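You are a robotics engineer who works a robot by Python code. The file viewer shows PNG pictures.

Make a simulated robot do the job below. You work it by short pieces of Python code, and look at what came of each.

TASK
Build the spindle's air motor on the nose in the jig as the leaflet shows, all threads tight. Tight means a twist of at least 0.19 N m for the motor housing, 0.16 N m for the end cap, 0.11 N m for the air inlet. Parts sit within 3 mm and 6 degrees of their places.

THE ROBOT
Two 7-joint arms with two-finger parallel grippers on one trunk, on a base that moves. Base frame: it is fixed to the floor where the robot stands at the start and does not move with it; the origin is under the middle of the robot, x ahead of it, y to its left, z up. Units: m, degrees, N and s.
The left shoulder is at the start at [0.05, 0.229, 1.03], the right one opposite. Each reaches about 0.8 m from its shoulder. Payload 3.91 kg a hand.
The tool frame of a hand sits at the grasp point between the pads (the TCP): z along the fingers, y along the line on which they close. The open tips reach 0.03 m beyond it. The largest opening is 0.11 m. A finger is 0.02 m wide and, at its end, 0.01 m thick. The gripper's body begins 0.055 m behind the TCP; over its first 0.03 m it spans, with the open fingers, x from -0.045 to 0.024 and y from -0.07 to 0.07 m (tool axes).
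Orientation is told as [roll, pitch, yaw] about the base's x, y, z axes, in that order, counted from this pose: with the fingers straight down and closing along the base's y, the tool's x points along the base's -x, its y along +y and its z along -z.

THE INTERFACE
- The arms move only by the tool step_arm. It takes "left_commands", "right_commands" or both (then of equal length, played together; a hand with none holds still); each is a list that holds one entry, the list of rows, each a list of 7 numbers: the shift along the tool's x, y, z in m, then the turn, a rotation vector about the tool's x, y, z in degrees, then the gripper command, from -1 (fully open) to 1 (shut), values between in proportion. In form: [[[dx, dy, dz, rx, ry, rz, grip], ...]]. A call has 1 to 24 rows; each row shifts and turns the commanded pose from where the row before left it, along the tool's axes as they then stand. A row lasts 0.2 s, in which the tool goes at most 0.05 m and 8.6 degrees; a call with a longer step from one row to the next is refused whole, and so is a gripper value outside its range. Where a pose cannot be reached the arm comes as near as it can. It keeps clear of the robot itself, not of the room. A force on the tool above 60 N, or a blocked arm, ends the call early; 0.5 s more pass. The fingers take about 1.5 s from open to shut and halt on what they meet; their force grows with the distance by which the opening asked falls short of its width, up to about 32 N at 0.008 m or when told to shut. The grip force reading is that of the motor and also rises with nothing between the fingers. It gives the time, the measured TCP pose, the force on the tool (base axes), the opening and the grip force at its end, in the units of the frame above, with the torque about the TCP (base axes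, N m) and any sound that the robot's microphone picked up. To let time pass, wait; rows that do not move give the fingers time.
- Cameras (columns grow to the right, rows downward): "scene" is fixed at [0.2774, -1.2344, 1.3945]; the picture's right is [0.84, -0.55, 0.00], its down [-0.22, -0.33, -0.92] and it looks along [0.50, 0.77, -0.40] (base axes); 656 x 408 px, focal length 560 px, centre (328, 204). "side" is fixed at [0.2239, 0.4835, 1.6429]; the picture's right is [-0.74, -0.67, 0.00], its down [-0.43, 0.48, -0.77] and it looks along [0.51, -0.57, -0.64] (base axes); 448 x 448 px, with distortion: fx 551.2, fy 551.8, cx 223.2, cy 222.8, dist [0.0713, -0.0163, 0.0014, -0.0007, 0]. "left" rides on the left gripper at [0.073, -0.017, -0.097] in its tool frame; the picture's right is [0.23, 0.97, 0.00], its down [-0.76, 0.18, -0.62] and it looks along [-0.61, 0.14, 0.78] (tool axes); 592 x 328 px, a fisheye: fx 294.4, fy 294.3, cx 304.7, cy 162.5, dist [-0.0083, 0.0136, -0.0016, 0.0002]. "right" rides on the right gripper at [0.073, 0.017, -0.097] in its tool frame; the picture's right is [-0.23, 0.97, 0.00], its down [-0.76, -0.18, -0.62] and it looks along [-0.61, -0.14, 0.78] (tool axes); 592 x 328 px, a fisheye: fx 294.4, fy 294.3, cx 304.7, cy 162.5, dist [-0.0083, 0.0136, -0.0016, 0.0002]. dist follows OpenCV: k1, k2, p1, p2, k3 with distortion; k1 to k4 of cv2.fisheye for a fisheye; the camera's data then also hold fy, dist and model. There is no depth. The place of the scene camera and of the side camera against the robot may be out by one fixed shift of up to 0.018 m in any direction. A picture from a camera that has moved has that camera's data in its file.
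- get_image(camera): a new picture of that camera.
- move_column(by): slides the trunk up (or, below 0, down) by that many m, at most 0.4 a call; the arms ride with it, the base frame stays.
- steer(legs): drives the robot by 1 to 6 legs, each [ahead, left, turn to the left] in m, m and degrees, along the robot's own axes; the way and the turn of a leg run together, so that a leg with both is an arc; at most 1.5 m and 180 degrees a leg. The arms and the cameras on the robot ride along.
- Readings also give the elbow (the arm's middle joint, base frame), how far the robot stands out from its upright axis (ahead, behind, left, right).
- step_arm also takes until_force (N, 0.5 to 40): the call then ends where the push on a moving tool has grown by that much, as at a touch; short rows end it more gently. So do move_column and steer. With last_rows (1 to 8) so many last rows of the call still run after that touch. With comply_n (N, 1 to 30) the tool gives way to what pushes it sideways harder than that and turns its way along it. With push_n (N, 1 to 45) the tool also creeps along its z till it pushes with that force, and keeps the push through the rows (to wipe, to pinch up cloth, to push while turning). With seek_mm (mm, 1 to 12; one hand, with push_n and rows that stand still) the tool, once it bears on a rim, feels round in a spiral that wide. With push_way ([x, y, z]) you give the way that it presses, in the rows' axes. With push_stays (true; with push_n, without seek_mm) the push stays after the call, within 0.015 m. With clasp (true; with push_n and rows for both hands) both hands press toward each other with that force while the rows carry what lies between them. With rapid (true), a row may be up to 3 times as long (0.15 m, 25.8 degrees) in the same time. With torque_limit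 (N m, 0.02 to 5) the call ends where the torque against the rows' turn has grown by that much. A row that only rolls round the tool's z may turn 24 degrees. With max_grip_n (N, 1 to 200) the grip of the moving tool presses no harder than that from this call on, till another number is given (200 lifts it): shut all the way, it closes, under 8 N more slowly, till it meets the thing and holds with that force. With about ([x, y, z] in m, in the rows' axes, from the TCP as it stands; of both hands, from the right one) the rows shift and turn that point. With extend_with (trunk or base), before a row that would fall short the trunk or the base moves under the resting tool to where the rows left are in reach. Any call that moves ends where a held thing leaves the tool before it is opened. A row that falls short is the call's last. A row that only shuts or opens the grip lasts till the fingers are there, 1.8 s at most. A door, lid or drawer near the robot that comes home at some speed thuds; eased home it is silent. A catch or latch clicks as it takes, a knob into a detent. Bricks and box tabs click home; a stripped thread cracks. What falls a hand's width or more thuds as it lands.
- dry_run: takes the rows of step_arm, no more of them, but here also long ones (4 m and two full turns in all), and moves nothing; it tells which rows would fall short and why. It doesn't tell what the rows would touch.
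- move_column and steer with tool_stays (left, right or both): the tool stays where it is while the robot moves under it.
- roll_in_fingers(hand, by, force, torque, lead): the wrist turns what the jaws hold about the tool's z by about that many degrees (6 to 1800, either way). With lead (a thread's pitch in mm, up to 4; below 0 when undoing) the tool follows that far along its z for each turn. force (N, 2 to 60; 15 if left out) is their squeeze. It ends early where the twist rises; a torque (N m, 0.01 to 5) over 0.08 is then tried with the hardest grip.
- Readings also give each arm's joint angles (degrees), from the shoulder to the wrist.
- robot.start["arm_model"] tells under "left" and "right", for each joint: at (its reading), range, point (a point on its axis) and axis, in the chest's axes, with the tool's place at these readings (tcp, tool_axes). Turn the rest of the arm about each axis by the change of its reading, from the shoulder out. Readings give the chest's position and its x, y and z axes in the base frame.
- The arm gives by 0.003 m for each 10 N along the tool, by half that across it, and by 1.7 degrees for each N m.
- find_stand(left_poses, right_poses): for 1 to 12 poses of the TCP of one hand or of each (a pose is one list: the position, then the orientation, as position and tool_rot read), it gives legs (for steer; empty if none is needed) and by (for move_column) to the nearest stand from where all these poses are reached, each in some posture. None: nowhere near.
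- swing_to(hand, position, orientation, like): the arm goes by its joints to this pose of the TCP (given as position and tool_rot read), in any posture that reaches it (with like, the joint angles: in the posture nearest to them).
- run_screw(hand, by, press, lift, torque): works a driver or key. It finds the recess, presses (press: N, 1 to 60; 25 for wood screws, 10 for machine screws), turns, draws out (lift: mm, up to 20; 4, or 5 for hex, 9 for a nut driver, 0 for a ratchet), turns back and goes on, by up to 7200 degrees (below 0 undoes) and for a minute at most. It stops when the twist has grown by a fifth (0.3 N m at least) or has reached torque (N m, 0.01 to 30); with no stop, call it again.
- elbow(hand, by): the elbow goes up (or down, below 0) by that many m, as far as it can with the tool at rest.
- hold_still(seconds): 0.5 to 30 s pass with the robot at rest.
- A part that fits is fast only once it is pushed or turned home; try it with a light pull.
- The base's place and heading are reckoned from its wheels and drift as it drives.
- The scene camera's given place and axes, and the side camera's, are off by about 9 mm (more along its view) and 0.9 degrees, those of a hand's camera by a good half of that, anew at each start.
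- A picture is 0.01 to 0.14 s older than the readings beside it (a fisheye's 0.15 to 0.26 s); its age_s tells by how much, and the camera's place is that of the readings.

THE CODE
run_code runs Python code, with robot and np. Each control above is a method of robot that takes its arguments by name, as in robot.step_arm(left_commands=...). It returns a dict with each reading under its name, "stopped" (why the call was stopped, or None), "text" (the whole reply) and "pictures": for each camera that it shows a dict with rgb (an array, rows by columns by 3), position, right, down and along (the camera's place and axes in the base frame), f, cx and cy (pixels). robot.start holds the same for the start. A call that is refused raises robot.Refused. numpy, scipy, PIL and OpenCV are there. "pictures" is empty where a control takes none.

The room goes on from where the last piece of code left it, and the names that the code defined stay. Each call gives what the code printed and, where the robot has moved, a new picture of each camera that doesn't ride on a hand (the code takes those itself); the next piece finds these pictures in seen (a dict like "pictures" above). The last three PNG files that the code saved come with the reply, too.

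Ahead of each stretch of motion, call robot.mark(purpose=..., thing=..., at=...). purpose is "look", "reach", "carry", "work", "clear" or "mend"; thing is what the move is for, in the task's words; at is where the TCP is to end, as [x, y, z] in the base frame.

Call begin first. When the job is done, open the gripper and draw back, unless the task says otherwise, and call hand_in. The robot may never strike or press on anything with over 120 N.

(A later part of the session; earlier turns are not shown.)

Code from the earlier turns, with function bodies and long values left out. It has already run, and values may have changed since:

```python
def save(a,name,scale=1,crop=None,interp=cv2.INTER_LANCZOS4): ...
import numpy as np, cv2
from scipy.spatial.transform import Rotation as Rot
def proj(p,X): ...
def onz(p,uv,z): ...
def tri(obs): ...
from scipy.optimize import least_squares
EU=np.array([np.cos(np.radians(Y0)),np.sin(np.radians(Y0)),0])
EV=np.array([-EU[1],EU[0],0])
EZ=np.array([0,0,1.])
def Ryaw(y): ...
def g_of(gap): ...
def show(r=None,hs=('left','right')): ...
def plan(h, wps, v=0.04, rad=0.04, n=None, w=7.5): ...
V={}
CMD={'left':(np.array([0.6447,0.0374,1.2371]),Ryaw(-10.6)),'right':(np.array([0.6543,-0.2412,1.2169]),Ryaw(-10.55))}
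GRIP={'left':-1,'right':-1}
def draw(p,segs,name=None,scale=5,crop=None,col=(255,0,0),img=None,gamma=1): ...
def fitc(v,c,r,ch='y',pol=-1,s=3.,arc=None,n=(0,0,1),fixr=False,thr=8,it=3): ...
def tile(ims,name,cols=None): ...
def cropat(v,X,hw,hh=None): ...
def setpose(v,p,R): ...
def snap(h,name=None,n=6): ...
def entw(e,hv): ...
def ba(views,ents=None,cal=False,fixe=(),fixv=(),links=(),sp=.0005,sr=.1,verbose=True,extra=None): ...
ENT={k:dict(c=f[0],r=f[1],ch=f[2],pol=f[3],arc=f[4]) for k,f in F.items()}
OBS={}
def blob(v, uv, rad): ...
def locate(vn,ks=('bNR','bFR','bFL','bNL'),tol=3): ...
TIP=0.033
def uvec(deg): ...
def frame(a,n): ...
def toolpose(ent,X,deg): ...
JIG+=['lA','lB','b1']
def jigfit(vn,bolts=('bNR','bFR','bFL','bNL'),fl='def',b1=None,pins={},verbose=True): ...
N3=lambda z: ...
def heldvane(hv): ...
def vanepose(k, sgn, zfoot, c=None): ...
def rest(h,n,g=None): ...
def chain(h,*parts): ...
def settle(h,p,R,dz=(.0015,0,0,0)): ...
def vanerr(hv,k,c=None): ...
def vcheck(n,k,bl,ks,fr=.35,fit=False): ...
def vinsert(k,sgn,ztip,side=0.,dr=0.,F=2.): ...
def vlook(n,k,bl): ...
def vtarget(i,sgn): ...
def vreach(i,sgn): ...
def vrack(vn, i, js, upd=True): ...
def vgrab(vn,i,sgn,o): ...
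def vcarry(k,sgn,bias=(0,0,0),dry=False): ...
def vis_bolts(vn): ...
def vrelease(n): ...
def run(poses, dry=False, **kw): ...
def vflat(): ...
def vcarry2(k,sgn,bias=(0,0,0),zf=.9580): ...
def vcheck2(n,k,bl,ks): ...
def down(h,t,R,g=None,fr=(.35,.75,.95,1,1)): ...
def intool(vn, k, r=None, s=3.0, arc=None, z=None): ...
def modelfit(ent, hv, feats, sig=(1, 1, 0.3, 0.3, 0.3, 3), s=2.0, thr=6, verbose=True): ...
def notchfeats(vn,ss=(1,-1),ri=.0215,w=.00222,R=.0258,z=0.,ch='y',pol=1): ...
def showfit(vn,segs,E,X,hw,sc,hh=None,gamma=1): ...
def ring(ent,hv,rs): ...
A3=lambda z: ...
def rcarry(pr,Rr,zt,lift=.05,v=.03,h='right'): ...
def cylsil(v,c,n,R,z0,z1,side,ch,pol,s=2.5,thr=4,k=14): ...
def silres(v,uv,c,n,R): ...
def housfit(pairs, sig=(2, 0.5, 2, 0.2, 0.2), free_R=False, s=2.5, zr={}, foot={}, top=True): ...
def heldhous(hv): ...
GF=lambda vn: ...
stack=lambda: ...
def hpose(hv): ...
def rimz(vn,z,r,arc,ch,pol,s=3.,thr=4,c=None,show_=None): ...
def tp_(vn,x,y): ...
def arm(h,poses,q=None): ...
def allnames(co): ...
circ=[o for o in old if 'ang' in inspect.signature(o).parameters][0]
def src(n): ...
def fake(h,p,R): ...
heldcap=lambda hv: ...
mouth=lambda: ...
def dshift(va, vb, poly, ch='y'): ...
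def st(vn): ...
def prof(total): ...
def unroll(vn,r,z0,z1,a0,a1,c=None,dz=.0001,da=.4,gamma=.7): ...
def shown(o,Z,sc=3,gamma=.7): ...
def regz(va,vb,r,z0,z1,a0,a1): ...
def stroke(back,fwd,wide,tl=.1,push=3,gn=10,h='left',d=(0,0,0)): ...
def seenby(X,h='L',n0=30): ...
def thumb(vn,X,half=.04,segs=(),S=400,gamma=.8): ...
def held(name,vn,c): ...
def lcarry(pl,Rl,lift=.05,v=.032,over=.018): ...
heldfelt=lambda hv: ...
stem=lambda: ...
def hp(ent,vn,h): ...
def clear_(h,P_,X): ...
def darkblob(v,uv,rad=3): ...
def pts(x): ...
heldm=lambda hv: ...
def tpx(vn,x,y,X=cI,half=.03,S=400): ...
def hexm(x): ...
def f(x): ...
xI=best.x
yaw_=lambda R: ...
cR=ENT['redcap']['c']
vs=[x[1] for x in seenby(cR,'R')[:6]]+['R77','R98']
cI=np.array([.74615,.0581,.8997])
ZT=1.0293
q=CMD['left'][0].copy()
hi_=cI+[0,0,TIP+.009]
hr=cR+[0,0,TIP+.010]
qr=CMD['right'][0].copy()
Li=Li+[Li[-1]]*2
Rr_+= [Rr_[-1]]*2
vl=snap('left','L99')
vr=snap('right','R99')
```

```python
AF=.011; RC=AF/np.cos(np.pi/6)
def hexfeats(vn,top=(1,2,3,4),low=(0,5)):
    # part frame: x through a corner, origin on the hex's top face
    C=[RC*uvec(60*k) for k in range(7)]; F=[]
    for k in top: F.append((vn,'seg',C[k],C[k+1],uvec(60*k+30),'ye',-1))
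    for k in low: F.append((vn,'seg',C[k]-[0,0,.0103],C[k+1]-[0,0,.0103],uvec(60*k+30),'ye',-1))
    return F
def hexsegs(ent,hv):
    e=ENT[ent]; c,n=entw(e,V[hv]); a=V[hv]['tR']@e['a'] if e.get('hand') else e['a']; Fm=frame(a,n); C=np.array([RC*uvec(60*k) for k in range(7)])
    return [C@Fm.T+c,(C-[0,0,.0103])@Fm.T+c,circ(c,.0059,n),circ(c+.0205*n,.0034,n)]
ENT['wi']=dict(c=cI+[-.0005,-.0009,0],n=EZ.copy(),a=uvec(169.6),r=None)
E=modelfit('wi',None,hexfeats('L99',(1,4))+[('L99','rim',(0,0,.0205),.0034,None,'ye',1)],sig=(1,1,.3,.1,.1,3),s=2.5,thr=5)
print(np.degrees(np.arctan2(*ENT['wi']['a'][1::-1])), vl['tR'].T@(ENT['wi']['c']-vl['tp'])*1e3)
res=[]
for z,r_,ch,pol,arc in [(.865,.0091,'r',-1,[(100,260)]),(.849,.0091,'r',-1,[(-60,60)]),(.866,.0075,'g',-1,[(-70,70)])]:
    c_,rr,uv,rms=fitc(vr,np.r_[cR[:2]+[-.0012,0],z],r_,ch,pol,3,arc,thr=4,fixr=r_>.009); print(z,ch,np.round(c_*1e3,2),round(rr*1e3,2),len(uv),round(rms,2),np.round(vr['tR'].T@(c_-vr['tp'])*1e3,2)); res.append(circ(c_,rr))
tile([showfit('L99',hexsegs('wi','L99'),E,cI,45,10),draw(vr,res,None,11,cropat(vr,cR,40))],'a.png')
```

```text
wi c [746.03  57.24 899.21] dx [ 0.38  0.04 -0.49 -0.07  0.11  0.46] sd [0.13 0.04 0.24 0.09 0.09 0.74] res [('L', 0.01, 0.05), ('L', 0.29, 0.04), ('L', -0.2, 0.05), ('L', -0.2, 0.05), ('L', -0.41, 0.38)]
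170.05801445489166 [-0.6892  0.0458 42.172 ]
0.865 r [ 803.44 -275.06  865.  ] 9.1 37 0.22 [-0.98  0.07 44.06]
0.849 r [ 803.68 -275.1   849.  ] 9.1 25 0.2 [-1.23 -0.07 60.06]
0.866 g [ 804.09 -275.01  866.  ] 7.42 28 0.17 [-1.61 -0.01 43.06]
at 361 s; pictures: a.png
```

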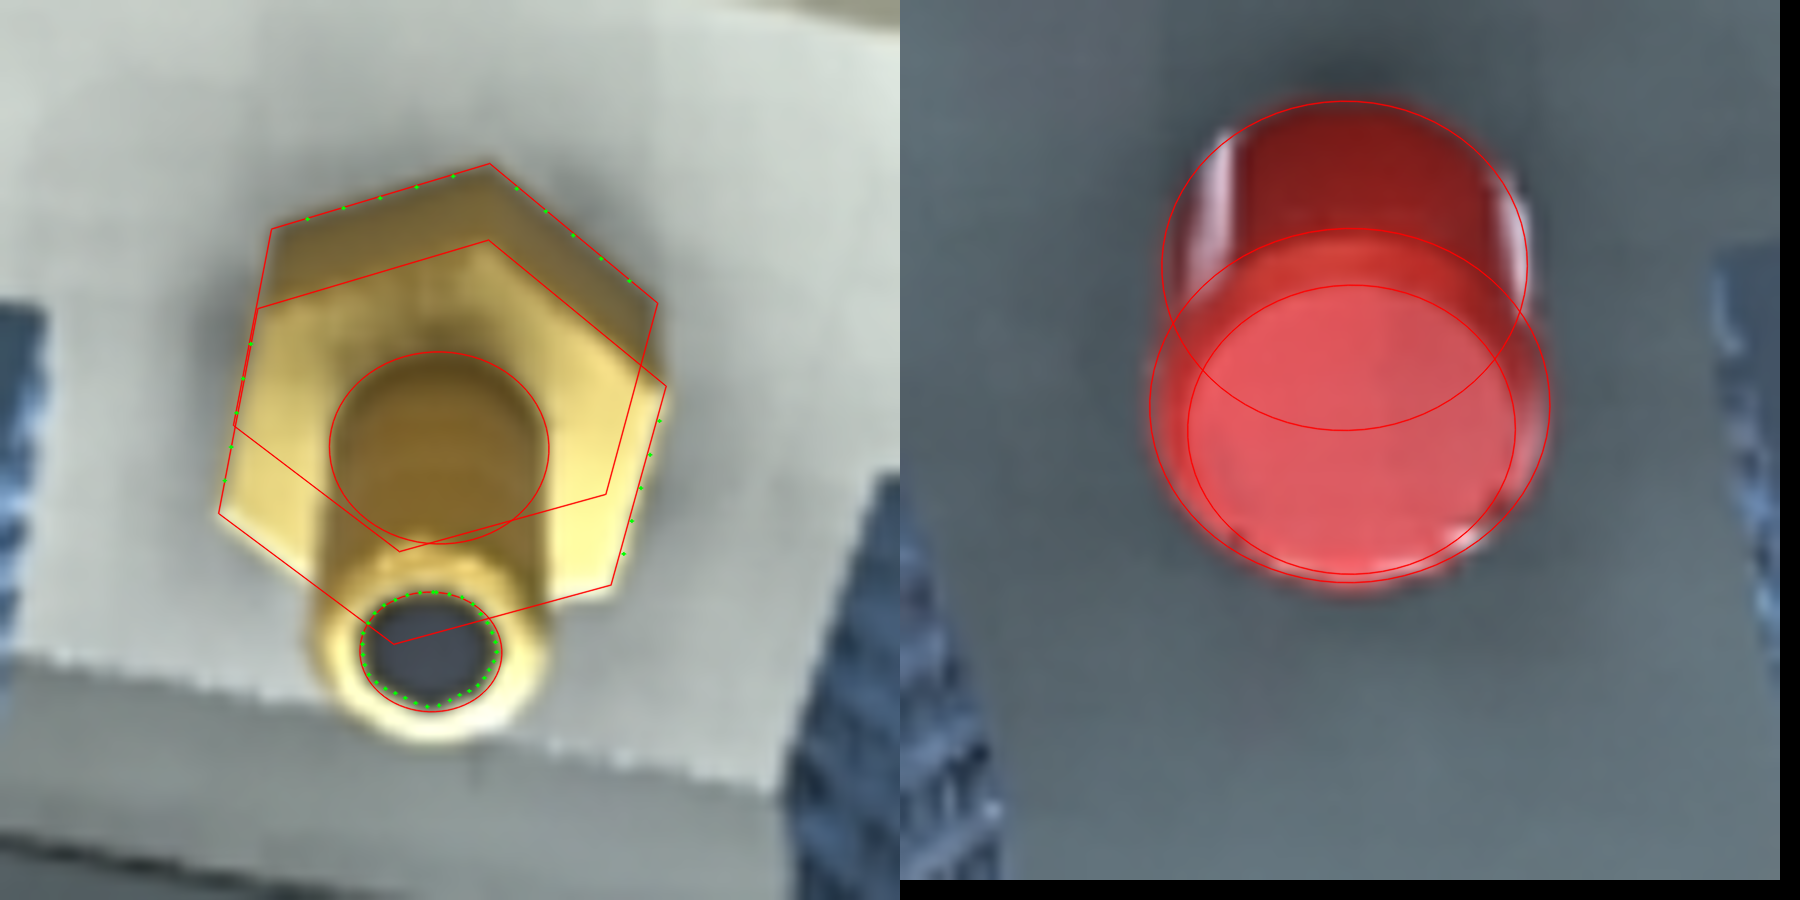

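```python
tl_=CMD['left'][0]+vl['tR']@np.array([-.0002,0,0]); tl_[2]=.925
tr_=CMD['right'][0]+vr['tR']@np.array([-.0006,0,0]); tr_[2]=.888
r=run({'left':down('left',tl_,Ryaw(-10.2)),'right':down('right',tr_,CMD['right'][1])}); show()
vl=snap('left','L100'); vr=snap('right','R100')
ENT['wi']['c'][2]=.8995
E=modelfit('wi',None,hexfeats('L100',(1,4))+[('L100','rim',(0,0,.0205),.0032,None,'ye',1)],sig=(1,1,.3,.1,.1,3),s=2.5,thr=5)
print(np.degrees(np.arctan2(*ENT['wi']['a'][1::-1])), vl['tR'].T@(ENT['wi']['c']-vl['tp'])*1e3)
res=[]
for z,r_,ch,pol,arc in [(.865,.0091,'r',-1,[(100,260)]),(.849,.0091,'r',-1,[(-60,60)]),(.8665,.0075,'g',-1,[(-70,70)])]:
    c_,rr,uv,rms=fitc(vr,np.r_[vr['tp'][:2],z],r_,ch,pol,3,arc,thr=4,fixr=r_>.009); print(z,ch,np.round(c_*1e3,2),round(rr*1e3,2),len(uv),round(rms,2),np.round(vr['tR'].T@(c_-vr['tp'])*1e3,2)); res.append(circ(c_,rr))
tile([showfit('L100',hexsegs('wi','L100'),E,cI,56,8),draw(vr,res,None,8,cropat(vr,cR,56))],'a.png')
```

```text
t 361.9 stopped: None {"left joints allow a turn about the tool's z of": [230.0, -100.0], "right joints allow a turn about the tool's z of": [340.0, -10.0]}
  left [0.7465 0.058  0.9268] [0.1, -0.1, -10.3] err mm [ 0.2 -0.1  1.8] deg [ 0.08 -0.12 -0.1 ] F [0.1, -0.3, 0.2] T [0.01, -0.02, -0.02] gap 0.0355 0.0 q [ 94  44 -97 110  92 -85  66] {}
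  right [ 0.804  -0.2753  0.888 ] [0.1, 0.1, 11.8] err mm [-1.2 -0.2  0. ] deg [ 0.08  0.12 -0.2 ] F [1.4, 0.0, 0.4] T [-0.02, -0.02, 0.06] gap 0.0334 0.0 q [  92   29 -101   77  -86   80 -154] {}
wi c [747.12  57.73 899.48] dx [ 1.09  0.49 -0.02 -0.07  0.06 -0.09] sd [0.13 0.03 0.2  0.08 0.09 0.71] res [('L', 0.09, 0.08), ('L', 0.49, 0.08), ('L', -0.08, 0.04), ('L', -0.08, 0.07), ('L', 0.01, 0.19)]
169.96632641607957 [-0.6194 -0.014  26.8336]
0.865 r [ 804.26 -276.05  865.  ] 9.1 41 0.29 [ 0.16 -0.05 22.97]
0.849 r [ 804.58 -276.13  849.  ] 9.1 29 0.24 [-0.16 -0.23 38.97]
0.8665 g [ 804.84 -276.    866.5 ] 7.43 33 0.21 [-0.41 -0.12 21.47]
at 362 s; pictures: scene, side, a.png
```

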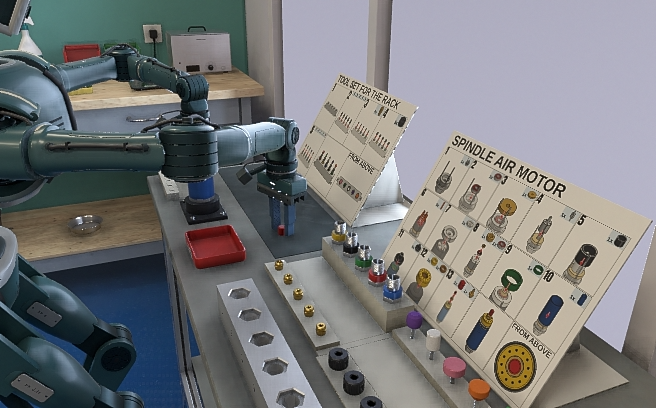

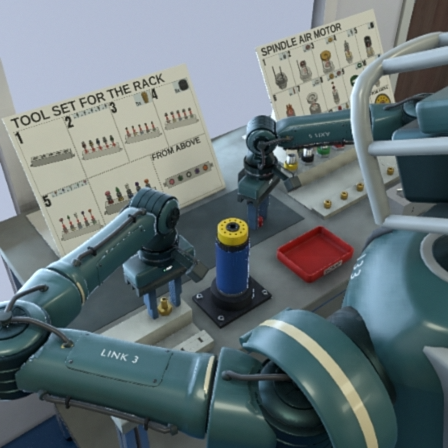

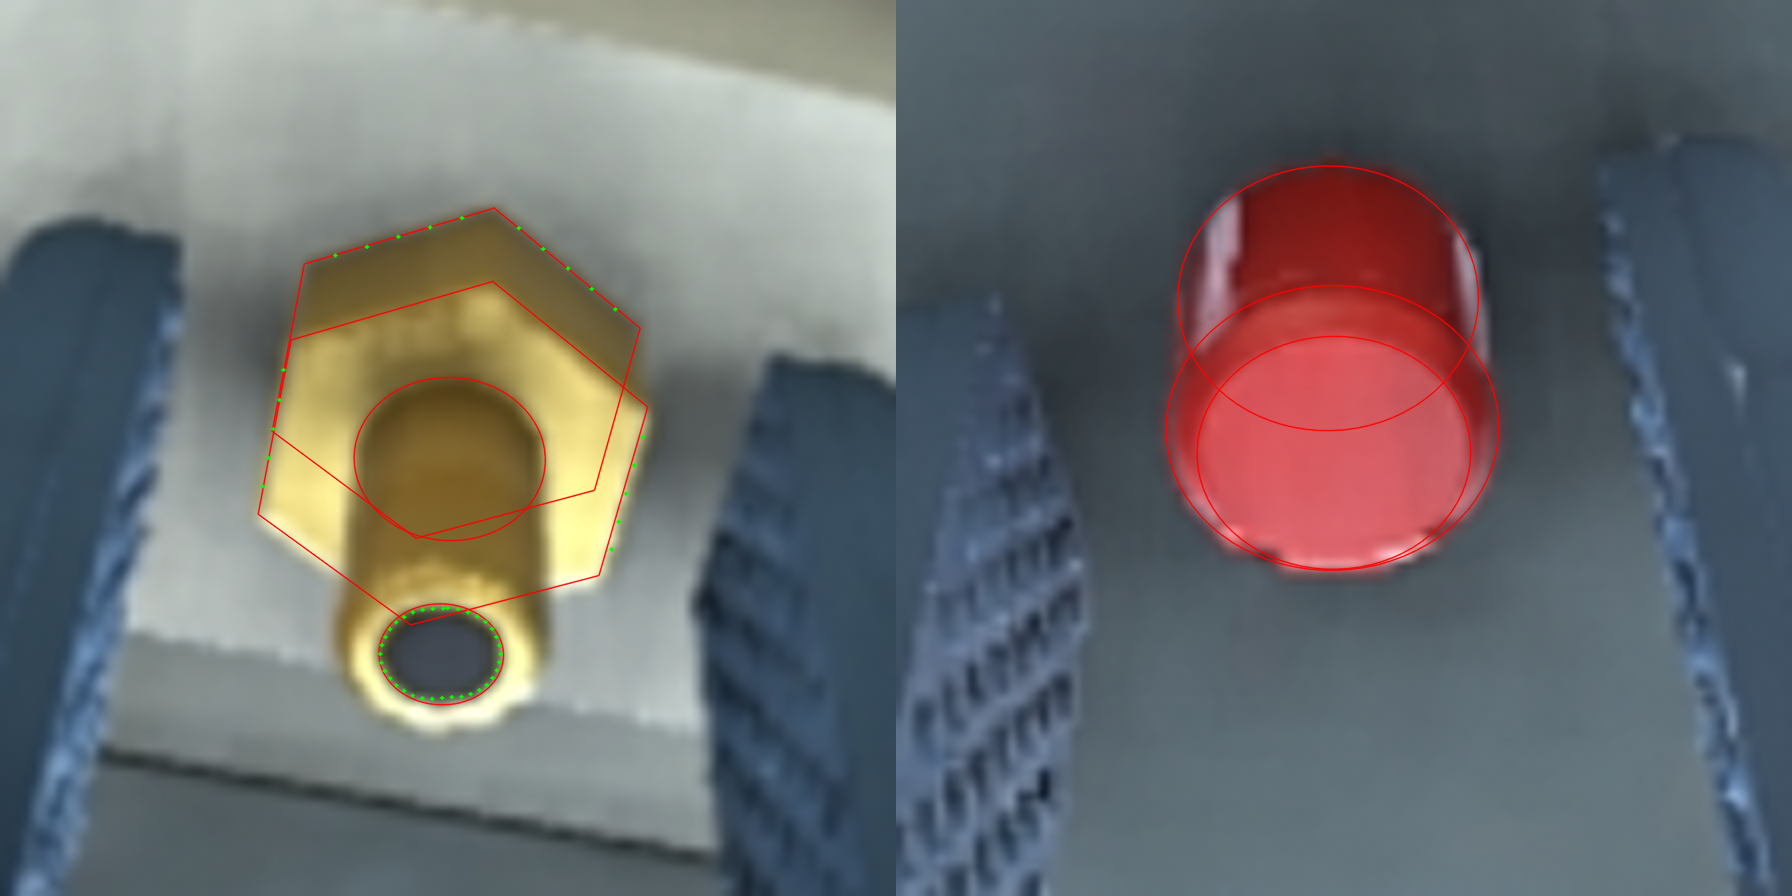

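```python
tl2=tl_+vl['tR']@np.array([-.0005,0,0])+[0,0,-.001]
r=run({'left':[(tl2,CMD['left'][1],g_of(.030)),(tl2,CMD['left'][1],1.)],'right':[(tr_,CMD['right'][1],g_of(.027)),(tr_,CMD['right'][1],1.)]},max_grip_n=16); show()
vl=snap('left','L101'); vr=snap('right','R101')
ENT['wi']['c'][2]=.8995
E=modelfit('wi',None,hexfeats('L101',())+[('L101','rim',(0,0,.0205),.0032,None,'ye',1)],sig=(1,1,.3,.1,.1,1),s=2.5,thr=5)
print(np.degrees(np.arctan2(*ENT['wi']['a'][1::-1])), vl['tR'].T@(ENT['wi']['c']-vl['tp'])*1e3)
res=[]
for z,r_,ch,pol,arc in [(.865,.0091,'r',-1,[(120,240)]),(.849,.0091,'r',-1,[(-60,60)]),(.867,.0075,'g',-1,[(-70,70)])]:
    c_,rr,uv,rms=fitc(vr,np.r_[vr['tp'][:2],z],r_,ch,pol,3,arc,thr=4,fixr=r_>.009); print(z,ch,np.round(c_*1e3,2),round(rr*1e3,2),len(uv),round(rms,2),np.round(vr['tR'].T@(c_-vr['tp'])*1e3,2)); res.append(circ(c_,rr))
tile([showfit('L101',hexsegs('wi','L101'),E,cI,56,8),draw(vr,res,None,8,cropat(vr,cR,56))],'a.png')
```

```text
t 363.1 stopped: None {"left joints allow a turn about the tool's z of": [230.0, -100.0], "right joints allow a turn about the tool's z of": [340.0, -10.0]}
  left [0.7468 0.0574 0.9244] [0.1, -0.1, -10.3] err mm [-0.  -0.6  0.4] deg [ 0.08 -0.12 -0.1 ] F [0.5, -0.3, 0.1] T [-0.01, -0.01, -0.02] gap 0.0215 14.5 q [ 94  44 -97 110  91 -85  66] {}
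  right [ 0.8039 -0.2754  0.8878] [0.1, 0.2, 11.8] err mm [-1.3 -0.3 -0.2] deg [ 0.06  0.22 -0.2 ] F [-0.4, -0.1, -0.6] T [0.04, -0.07, 0.0] gap 0.0174 15.2 q [  92   29 -101   77  -86   80 -154] {}
wi c [746.54  58.72 899.11] dx [-0.57  0.98 -0.39 -0.    0.13  0.16] sd [0.14 0.05 0.21 0.09 0.09 0.7 ] res [('L', -0.2, 0.05), ('L', -0.11, 0.06), ('L', 0.18, 0.12)]
170.12842061472494 [ 0.9322  0.0191 25.0341]
0.865 r [ 805.16 -276.25  865.  ] 9.1 30 0.24 [-0.86 -0.35 22.78]
0.849 r [ 805.09 -276.29  849.  ] 9.1 25 0.18 [-0.82 -0.41 38.78]
0.867 g [ 805.36 -276.24  867.  ] 7.59 32 0.21 [-1.06 -0.38 20.78]
at 363 s; pictures: scene, side, a.png
```

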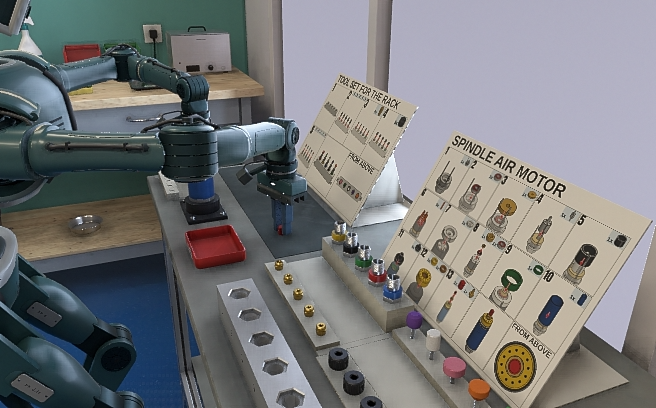

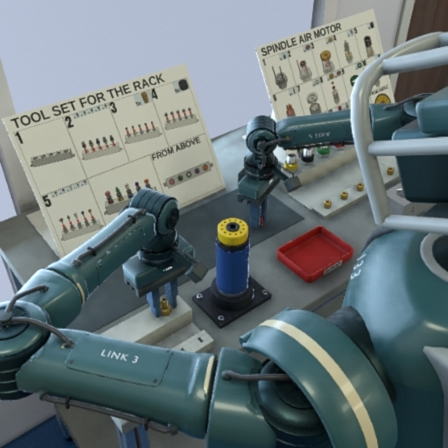

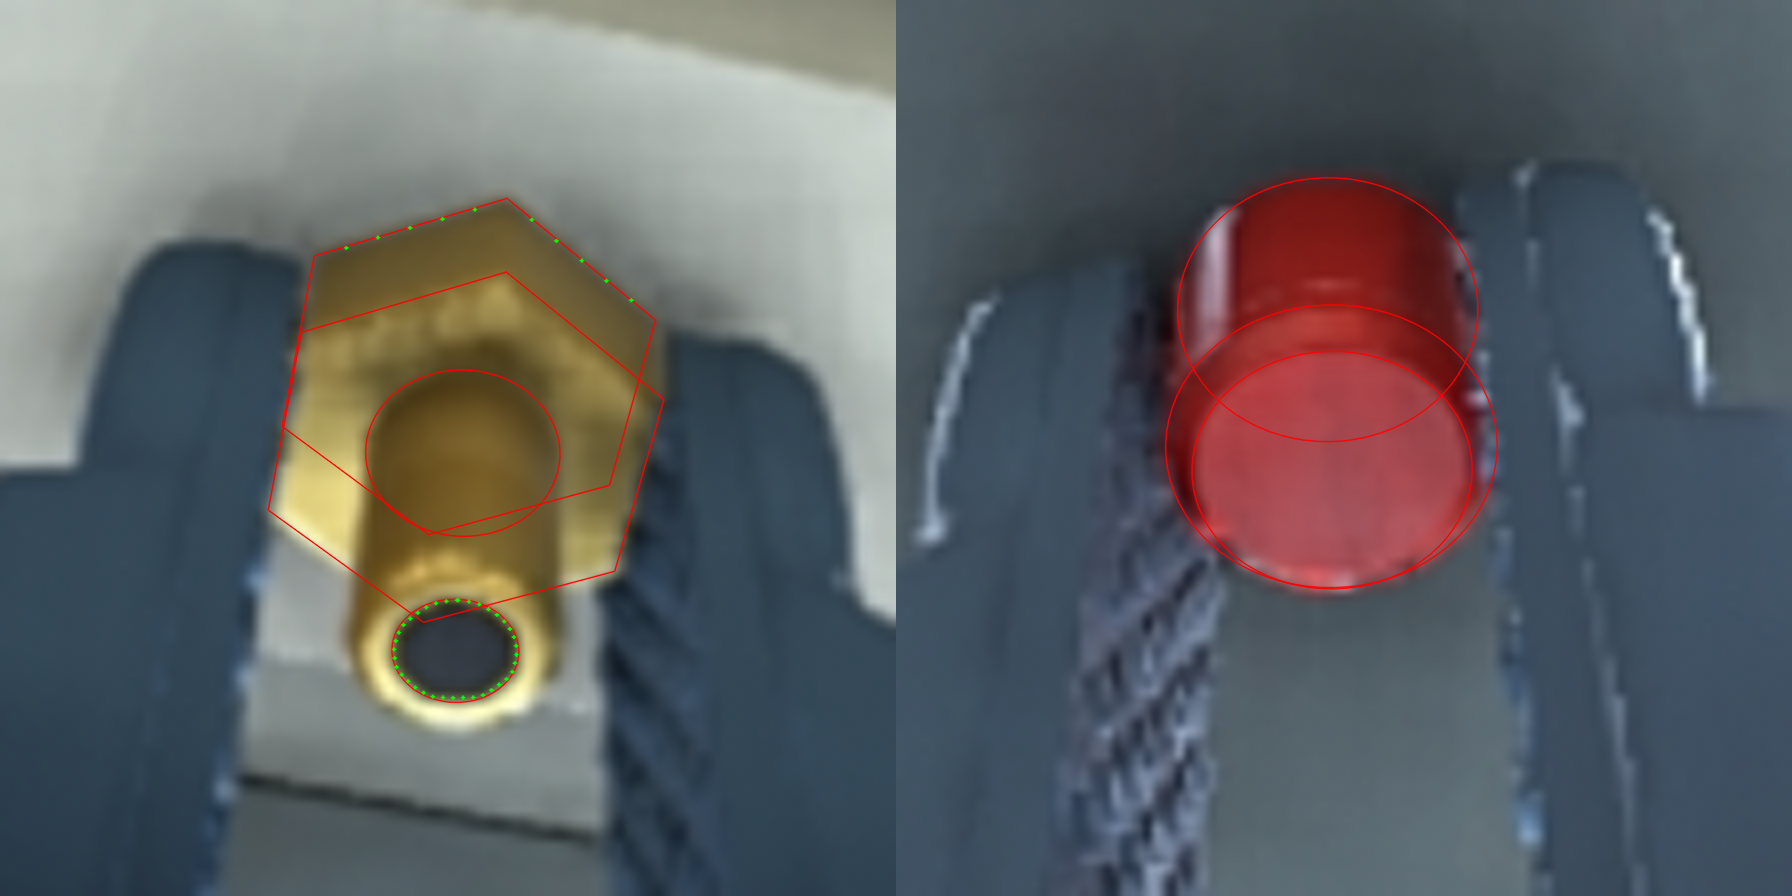

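```python
e=ENT['wi']; ENT['hi']=dict(hand='left',c=vl['tR'].T@(e['c']-vl['tp']),n=vl['tR'].T@EZ,a=vl['tR'].T@e['a'],r=None); print(ENT['hi'])
held('hd','R101',[-.0009,-.00038,.0208]); HD=.018
pl,Rl=toolpose('hi',A3(ZT+.025+.0103),180+45.); print(pl)
q=CMD['left'][0].copy()
Lc=chain('left',lambda:[(q+[0,0,z],CMD['left'][1],1.) for z in(.003,.010,.022)],lambda:plan('left',[(q+[0,0,.06],None,None),(np.r_[(q*.8+pl*.2)[:2],pl[2]-.005],15,None),(np.r_[(q*.35+pl*.65)[:2],pl[2]+.014],Rl,None),(np.r_[pl[:2],pl[2]+.008],None,None)],v=.027,rad=[.03,.04,.03]))+settle('left',pl,Rl,(.002,0,0,0))
print([np.round(R.T@(A3(ZT)-p)*1e3).astype(int).tolist() for p,R,g_ in Lc])
OBSR3=N3(1.10)+.008*EU-.21*EV; qr=CMD['right'][0].copy()
Rg=chain('right',lambda:[(qr+[0,0,z],CMD['right'][1],1.) for z in(.003,.010,.022)],lambda:plan('right',[(qr+[-.005,0,.07],None,None),(OBSR3,14,None)],rad=.05,n=len(Lc)-6))
print(len(Lc),len(Rg)); run({'left':list(Lc),'right':list(Rg)},dry=True)
f_=fake('right',OBSR3,Ryaw(14)); print([proj(f_,A3(z)).round().tolist() for z in(1.03,1.055,1.085)]); print([ (np.round(q_).astype(int).tolist()) for q_,_ in arm('left',Lc)][::4])
```

```text
{'hand': 'left', 'c': array([0.0009, 0.    , 0.025 ]), 'n': array([-0.0008,  0.0015, -1.    ]), 'a': array([ 1.    , -0.0075,  0.0045]), 'r': None}
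[ 0.703  -0.0708  1.0896]
[[21, -135, -102], [21, -135, -95], [21, -135, -83], [21, -135, -69], [21, -133, -43], [29, -127, -23], [42, -118, -2], [52, -106, 23], [60, -90, 44], [63, -73, 56], [60, -54, 64], [55, -38, 68], [48, -25, 70], [28, -13, 72], [10, -5, 70], [1, 0, 68], [1, 0, 62], [1, 0, 60], [1, 0, 60], [1, 0, 60]]
20 17
every row is in reach
[[553.0, 141.0], [570.0, 159.0], [592.0, 184.0]]
[[94, 44, -97, 110, 92, -86, 67], [100, 44, -93, 110, 98, -92, 66], [110, 38, -89, 104, 108, -99, 93], [115, 29, -91, 99, 114, -98, 126], [115, 20, -91, 96, 114, -95, 132]]
at 363 s; pictures: scene, side
```

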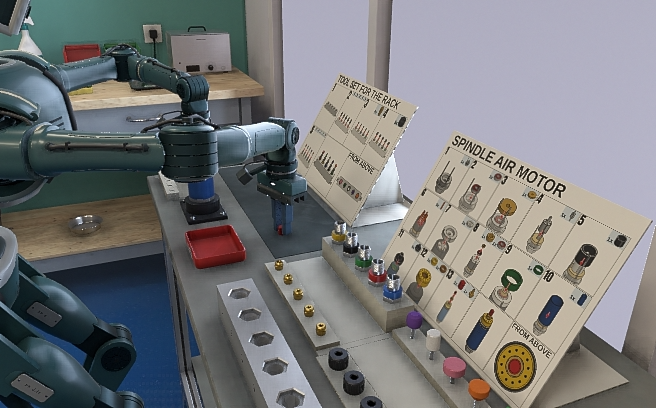

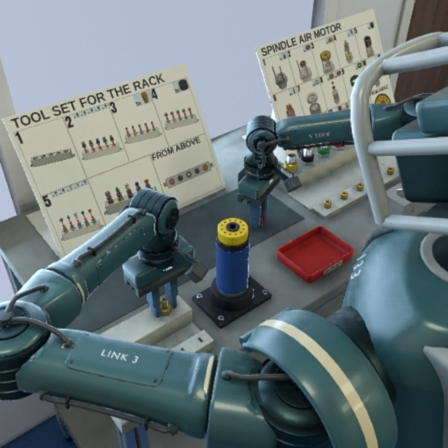

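```python
robot.mark(purpose='carry',thing='air inlet',at=[float(pl[0]),float(pl[1]),float(pl[2]-.02)])
r=run({'left':list(Lc),'right':list(Rg)}); show()
snap('left','L102'); snap('right','R102'); jigfit('R102',('bNR','bFR','bNL'),None,None,{}); hp('hi','L102',.0103)
stem=lambda:[circ(A3(ZT),.0066),circ(A3(1.0266),.019)]
tile([draw(V['L102'],hexsegs('hi','L102')+stem()+[ENT[b]['c'] for b in('bNR','bFR','bFL','bNL')],None,5,(210,0,390,180),gamma=.8),showfit('R102',hexsegs('hi','L102')+stem(),[],A3(1.045),45,10,gamma=.8)],'a.png')
save(V['R102']['rgb'],'b.png',2)
```

```text
t 367.2 stopped: None {"left joints allow a turn about the tool's z of": [310.0, -70.0], "right joints allow a turn about the tool's z of": [330.0, -30.0]}
  left [ 0.7021 -0.0713  1.0894] [0.2, 0.1, 44.8] err mm [-0.9 -0.5 -0.2] deg [-0.02  0.18  0.23] F [0.0, 0.7, -1.1] T [-0.02, 0.01, -0.01] gap 0.0215 14.0 q [113  20 -90  97 112 -95 133] {'left_mean force': [-0.02, 0.27, -0.68]}
  right [ 0.6699 -0.2806  1.1007] [0.3, -0.1, 13.7] err mm [-1.8 -1.2  0.7] deg [ 0.32 -0.03 -0.3 ] F [-0.1, -0.5, -0.3] T [0.01, 0.0, 0.01] gap 0.0174 15.3 q [ 113   45  -89  106  -69  102 -141] {'right_mean force': [-0.14, -0.11, 0.07]}
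resid {}
  view R102 [ 0.99 -0.25 -0.05] [-0.08 -0.18 -0.1 ] vs cmd [-0.63 -1.56  0.54] [ 0.29 -0.23 -0.38]
hi top [ 701.55  -71.92 1064.6 ] foot [ 701.53  -71.94 1054.3 ] lean [0.13 0.12]
at 367 s; pictures: scene, side, a.png, b.png
```

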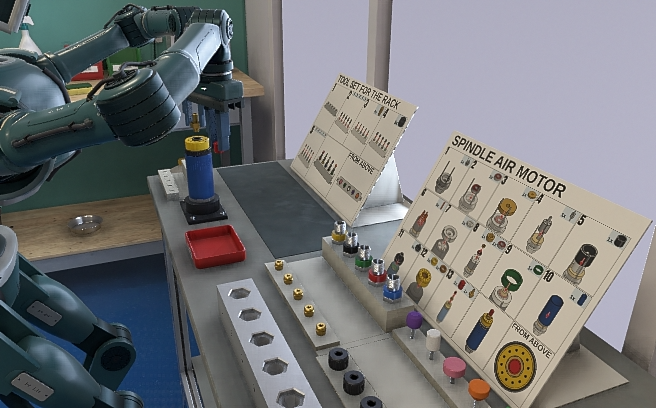

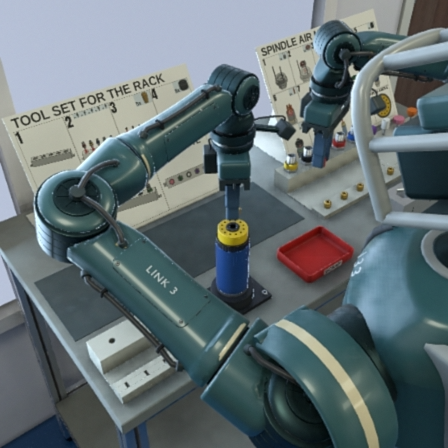

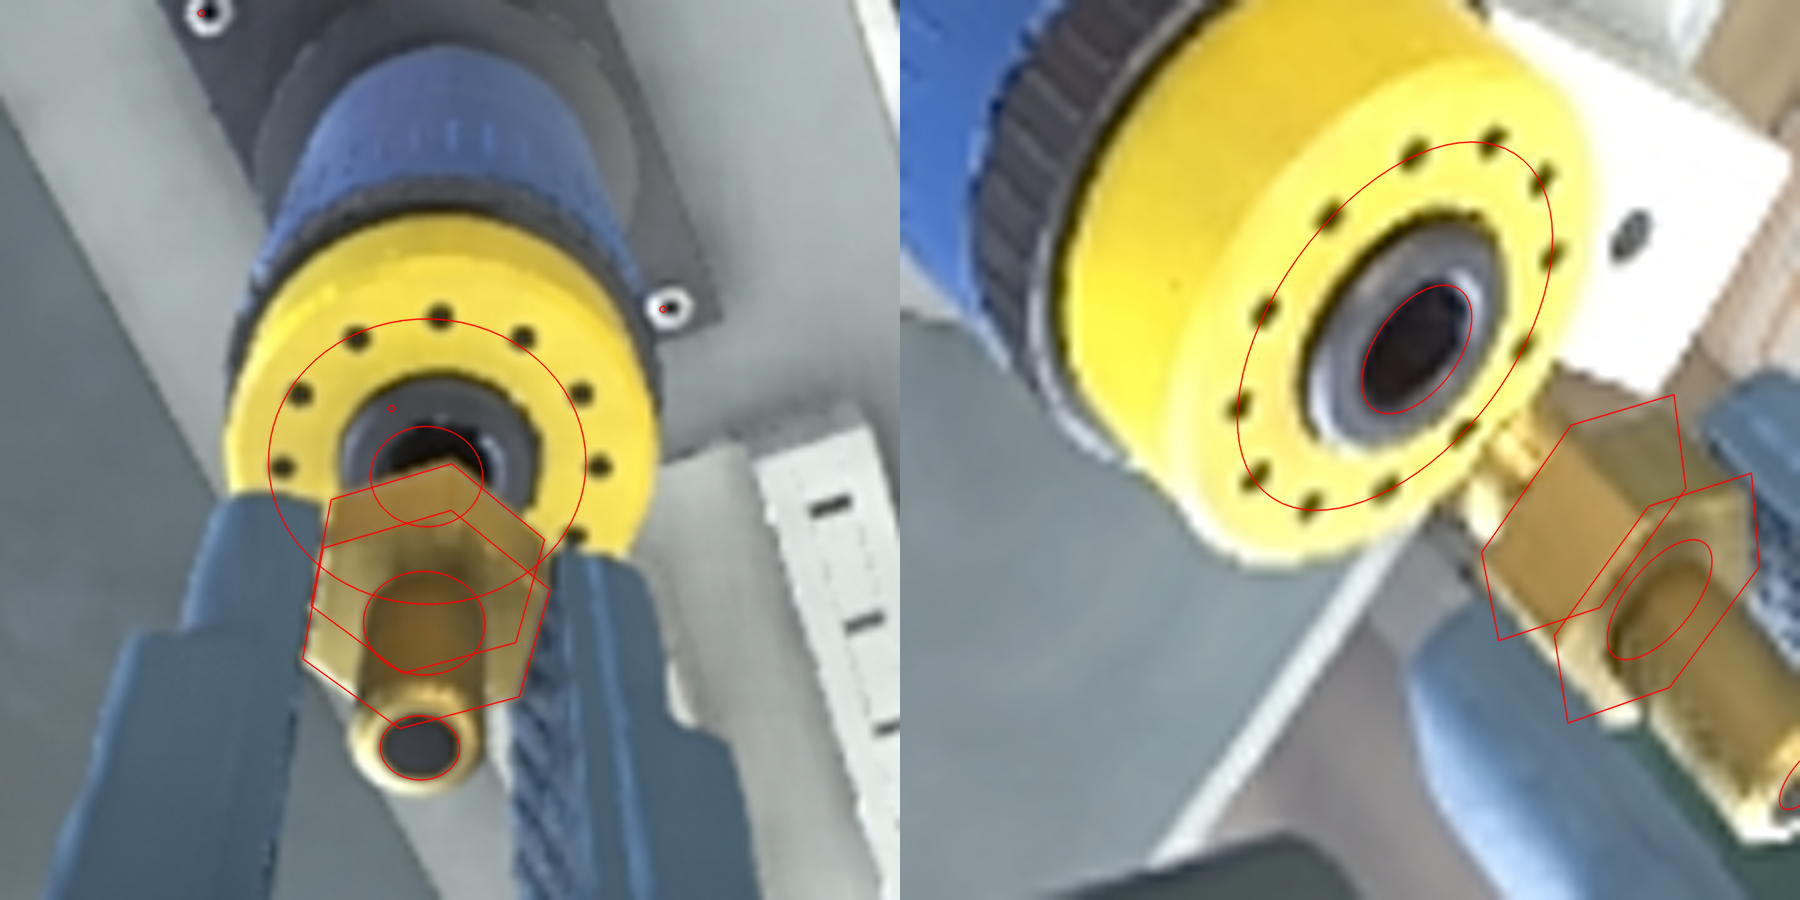

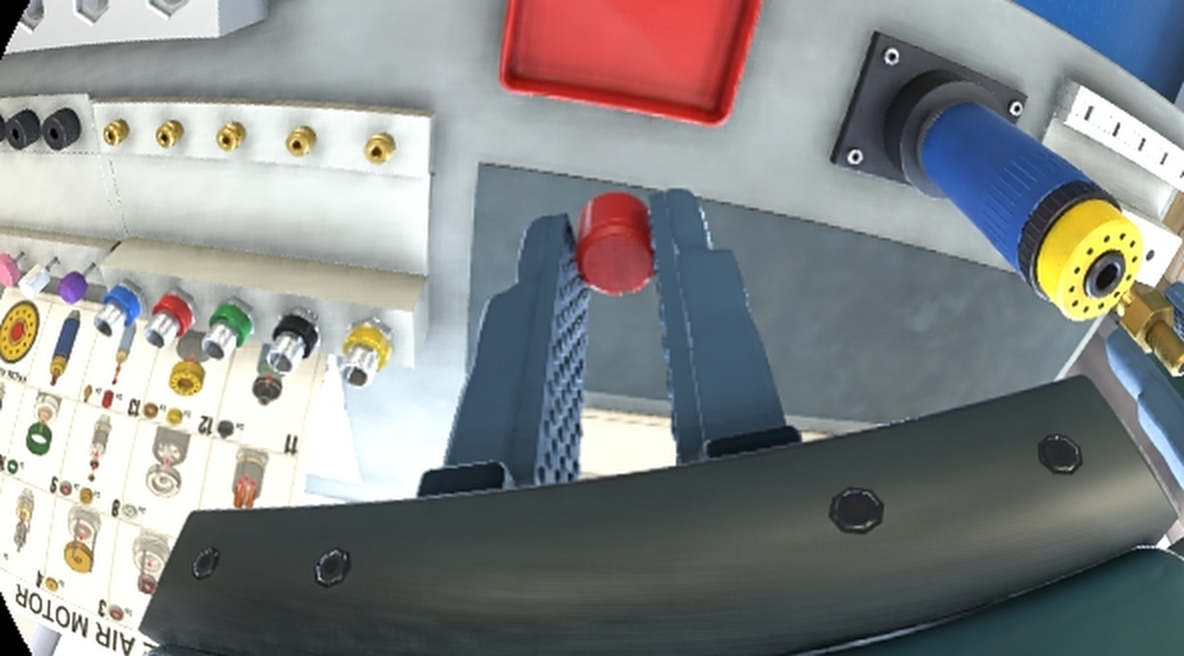

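```python
def mpts(x):
    A=np.radians(x[3]-30*np.arange(12)); return x[:3]*1e-3+.019*np.c_[np.cos(A),np.sin(A),0*A]
xm=np.array([702.2,-71.5,1026.7,177.3])
def holes(vn,ks,rad,off=(0,0)):
    v=V[vn]; pr=proj(v,mpts(xm))+off; return {k:darkblob(v,pr[k],rad) for k in ks}
HO={'L98':holes('L98',range(12),4),'R102':holes('R102',range(12),2)}
so=least_squares(lambda x:np.concatenate([(proj(V[vn],mpts(x)[list(o)])-np.array(list(o.values()))).ravel() for vn,o in HO.items()]),xm); xm=so.x; print(np.round(xm,2),np.std(so.fun))
for k,X in enumerate(mpts(xm)): ENT['mh%d'%k]=dict(c=X,r=None)
MH=['mh%d'%k for k in range(12)]
def mufit(vn,uvs,bolts=(),rad=3):
    v=V[vn]; pr=proj(v,mpts(xm))
    for u in uvs:
        b=darkblob(v,u,rad); k=int(np.linalg.norm(pr-b,axis=1).argmin()); OBS[vn,MH[k]]=(b,.1,None)
    locate(vn,bolts,4); ba([vn],ents=[],fixe=list(JIG)+MH)
mufit('L102',[np.array(p)/5+[210,0] for p in[(282,467),(300,393),(357,337),(440,317),(523,336),(581,394),(599,466)]],('bNL',))
hp('hi','L102',.0223)
sv=dict(ENT['hi'])
C_=[RC*uvec(60*k) for k in range(7)]
fe=hexfeats('L102',())+[('L102','rim',(0,0,.0205),.0032,None,'ye',1)]
E=modelfit('hi','L102',fe,sig=(.5,.2,.4,.1,.5,.5),thr=5); hp('hi','L102',.0223)
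c,n=entw(ENT['hi'],V['L102'])
for sd in(1,-1):
    uv=cylsil(V['R102'],c,n,.0058,.009,.017,sd,'ye',-1); print('spigot sil',sd,len(uv),np.round(np.median(silres(V['R102'],uv,c,n,.0058)),2))
sh=lambda hv:hexsegs('hi',hv)+ring('hi',hv,[(-.0223,.0058),(.0195,.0058)])
tile([showfit('L102',sh('L102')+stem(),E,A3(1.05),60,7,gamma=.8),showfit('R102',sh('L102')+stem(),[],A3(1.055),30,14,gamma=.8)],'a.png')
```

```text
[ 701.95  -71.74 1026.91  177.3 ] 0.10713534992346632
resid {'L102:mh7': 0.49, 'L102:mh8': 0.5, 'L102:mh9': 0.49, 'L102:mh10': 0.49, 'L102:mh11': 0.5, 'L102:mh0': 0.49, 'L102:mh1': 0.49, 'L102:bNL': 0.76}
  view L102 [-1.84  0.67  0.27] [ 0.09 -0.07  0.05] vs cmd [-2.6   0.17  0.26] [-0.04  0.06  0.34]
hi top [ 699.74  -71.21 1064.87] foot [ 699.72  -71.22 1042.57] lean [0.06 0.04]
hi c [ 1.53 -0.04 24.5 ] dx [ 0.6  -0.06 -0.54 -0.    0.21 -0.03] sd [0.17 0.06 0.31 0.09 0.22 0.46] res [('L', 0.1, 0.12), ('L', 0.06, 0.18), ('L', 0.3, 0.14)]
hi top [ 699.36  -71.67 1065.4 ] foot [ 699.4   -71.63 1043.1 ] lean [-0.08 -0.12]
numpy/_core/fromnumeric.py:3860: RuntimeWarning: Mean of empty slice.
  return _methods._mean(a, axis=axis, dtype=dtype,
numpy/_core/_methods.py:144: RuntimeWarning: invalid value encountered in scalar divide
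  ret = ret.dtype.type(ret / rcount)
spigot sil 1 0 nan
spigot sil -1 0 nan
at 367 s; pictures: a.png
```

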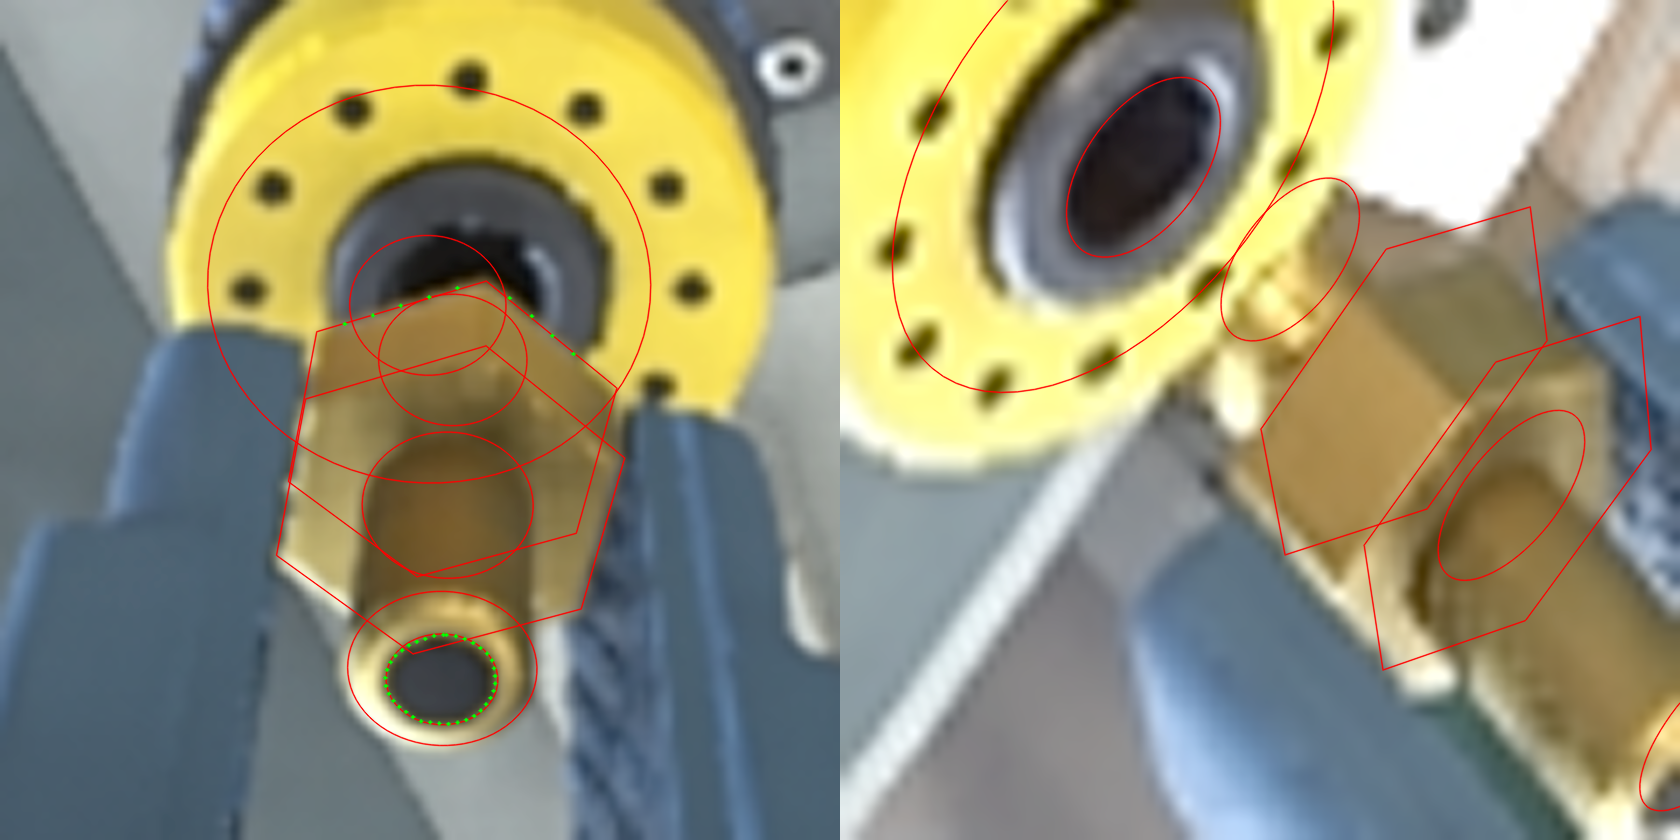

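```python
ENT['hi']=sv; v=V['L102']; setpose(v,*v['prior'])
def posefit(vn,PX,sp=.0008,sr=.15):
    v=V[vn]; p0,R0=v['prior']
    def f(x):
        setpose(v,p0+x[:3]*1e-3,Rot.from_rotvec(x[3:],degrees=True).as_matrix()@R0)
        return np.r_[np.concatenate([(proj(v,X)-uv)/s for X,uv,s in PX]),x[:3]*1e-3/sp,x[3:]/sr]
    so=least_squares(f,np.zeros(6),diff_step=None,x_scale=1.); r=f(so.x); print(vn,np.round(so.x,2),'res px',np.round([np.linalg.norm(proj(v,X)-uv) for X,uv,s in PX],2))
print([(k[1],np.round(o[0],1),np.round(proj(v,ENT[k[1]]['c']),1)) for k,o in OBS.items() if k[0]=='L102'])
bFRuv=blob(v,np.array([208,11])/5+[210,0],1.6); print(bFRuv)
PX=[(ENT[k[1]]['c'],o[0],.12 if k[1][0]=='m' else .25) for k,o in OBS.items() if k[0]=='L102']+[(ENT['bFR']['c'],bFRuv,.5)]
posefit('L102',PX); hp('hi','L102',.0223)
tile([showfit('L102',sh('L102')+stem()+list(mpts(xm)),[],A3(1.05),60,7,gamma=.8),showfit('R102',sh('L102')+stem(),[],A3(1.055),30,14,gamma=.8)],'a.png')
```

```text
[('mh7', array([266.1,  93.1]), array([263.4,  92.8])), ('mh8', array([269.6,  78.5]), array([266.8,  78.2])), ('mh9', array([280.9,  67.3]), array([278.3,  66.9])), ('mh10', array([297.6,  63. ]), array([294.9,  62.6])), ('mh11', array([314.1,  67.2]), array([311.6,  66.8])), ('mh0', array([325.7,  78.4]), array([323.3,  78. ])), ('mh1', array([329.3,  92.9]), array([327. ,  92.7])), ('bNL', array([343.7,  61.1]), array([342.1,  61.4]))]
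[251.4   2. ]
L102 [ 0.82 -1.31  0.73  0.07 -0.16 -0.08] res px [0.04 0.1  0.05 0.05 0.05 0.06 0.07 0.17 0.11]
hi top [ 702.44  -73.19 1065.32] foot [ 702.45  -73.21 1043.02] lean [-0.03  0.05]
at 367 s; pictures: a.png
```

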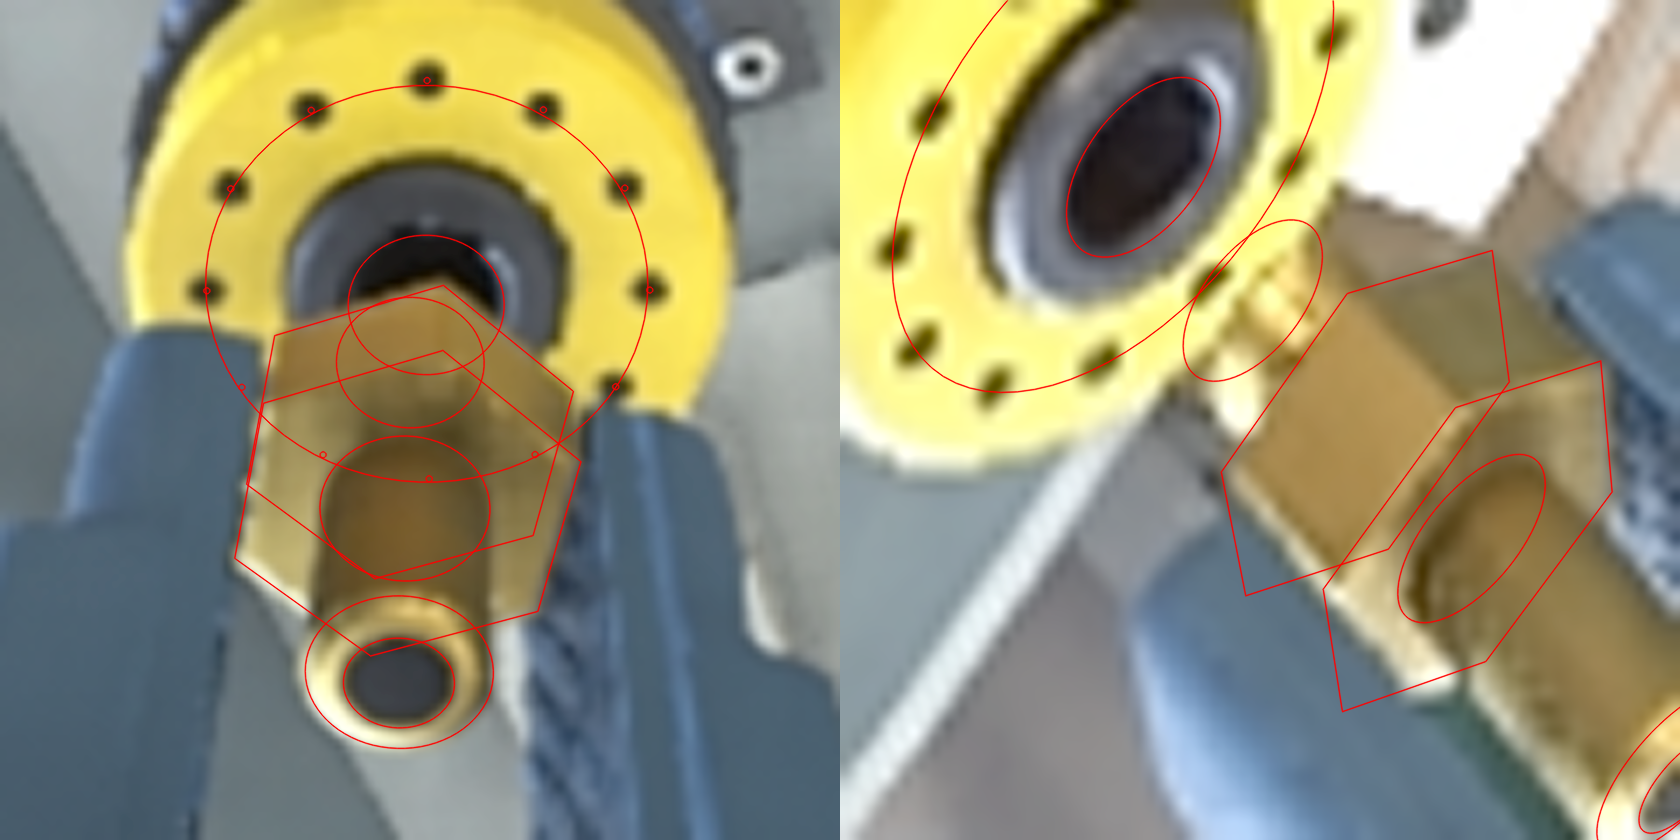

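```python
ENT['ws']=dict(c=np.r_[.702,-.0717,ZT],n=EZ.copy(),a=uvec(150.),r=None)
E1=modelfit('ws',None,[('L98','rim',(0,0,0),.0064,[(-40,40),(140,220)],'y',1),('R102','rim',(0,0,0),.0064,None,'y',1),('L102','rim',(0,0,0),.0066,[(-60,30)],'y',1)],sig=(.4,.4,.4,.01,.01,.01),thr=3)
fe=hexfeats('L102',())+[('L102','rim',(0,0,.0205),.0032,None,'ye',1),('R102','seg',C_[0],C_[0]-[0,0,.0103],uvec(90),'R',0),('R102','rim',(0,0,0),.0058,[(-10,60)],'y',1)]
sv=dict(ENT['hi'])
E=modelfit('hi','L102',fe,sig=(.5,.15,.4,.1,.4,.5),thr=3); hp('hi','L102',.0223)
tile([showfit('L102',sh('L102'),E+E1,A3(1.05),60,7,gamma=.8),showfit('R102',sh('L102'),E+E1,A3(1.055),30,14,gamma=.8)],'a.png')
```

```text
ws c [ 701.87  -71.7  1028.86] dx [-0.13 -0.   -0.44  0.    0.   -0.  ] sd [0.06 0.05 0.08 0.01 0.01 0.01] res [('L', 0.25, 0.25), ('R', -0.0, 0.33), ('L', -0.07, 0.64)]
hi c [ 1.71 -0.07 24.13] dx [ 0.78 -0.09 -0.9  -0.02  0.39 -0.06] sd [0.07 0.05 0.09 0.09 0.15 0.36] res [('L', 0.11, 0.1), ('L', -0.02, 0.18), ('L', 0.21, 0.13), ('R', 0.01, 0.06), ('R', -0.01, 0.08)]
hi top [ 701.95  -73.8  1066.22] foot [ 702.07  -73.71 1043.92] lean [-0.29 -0.23]
at 367 s; pictures: a.png
```

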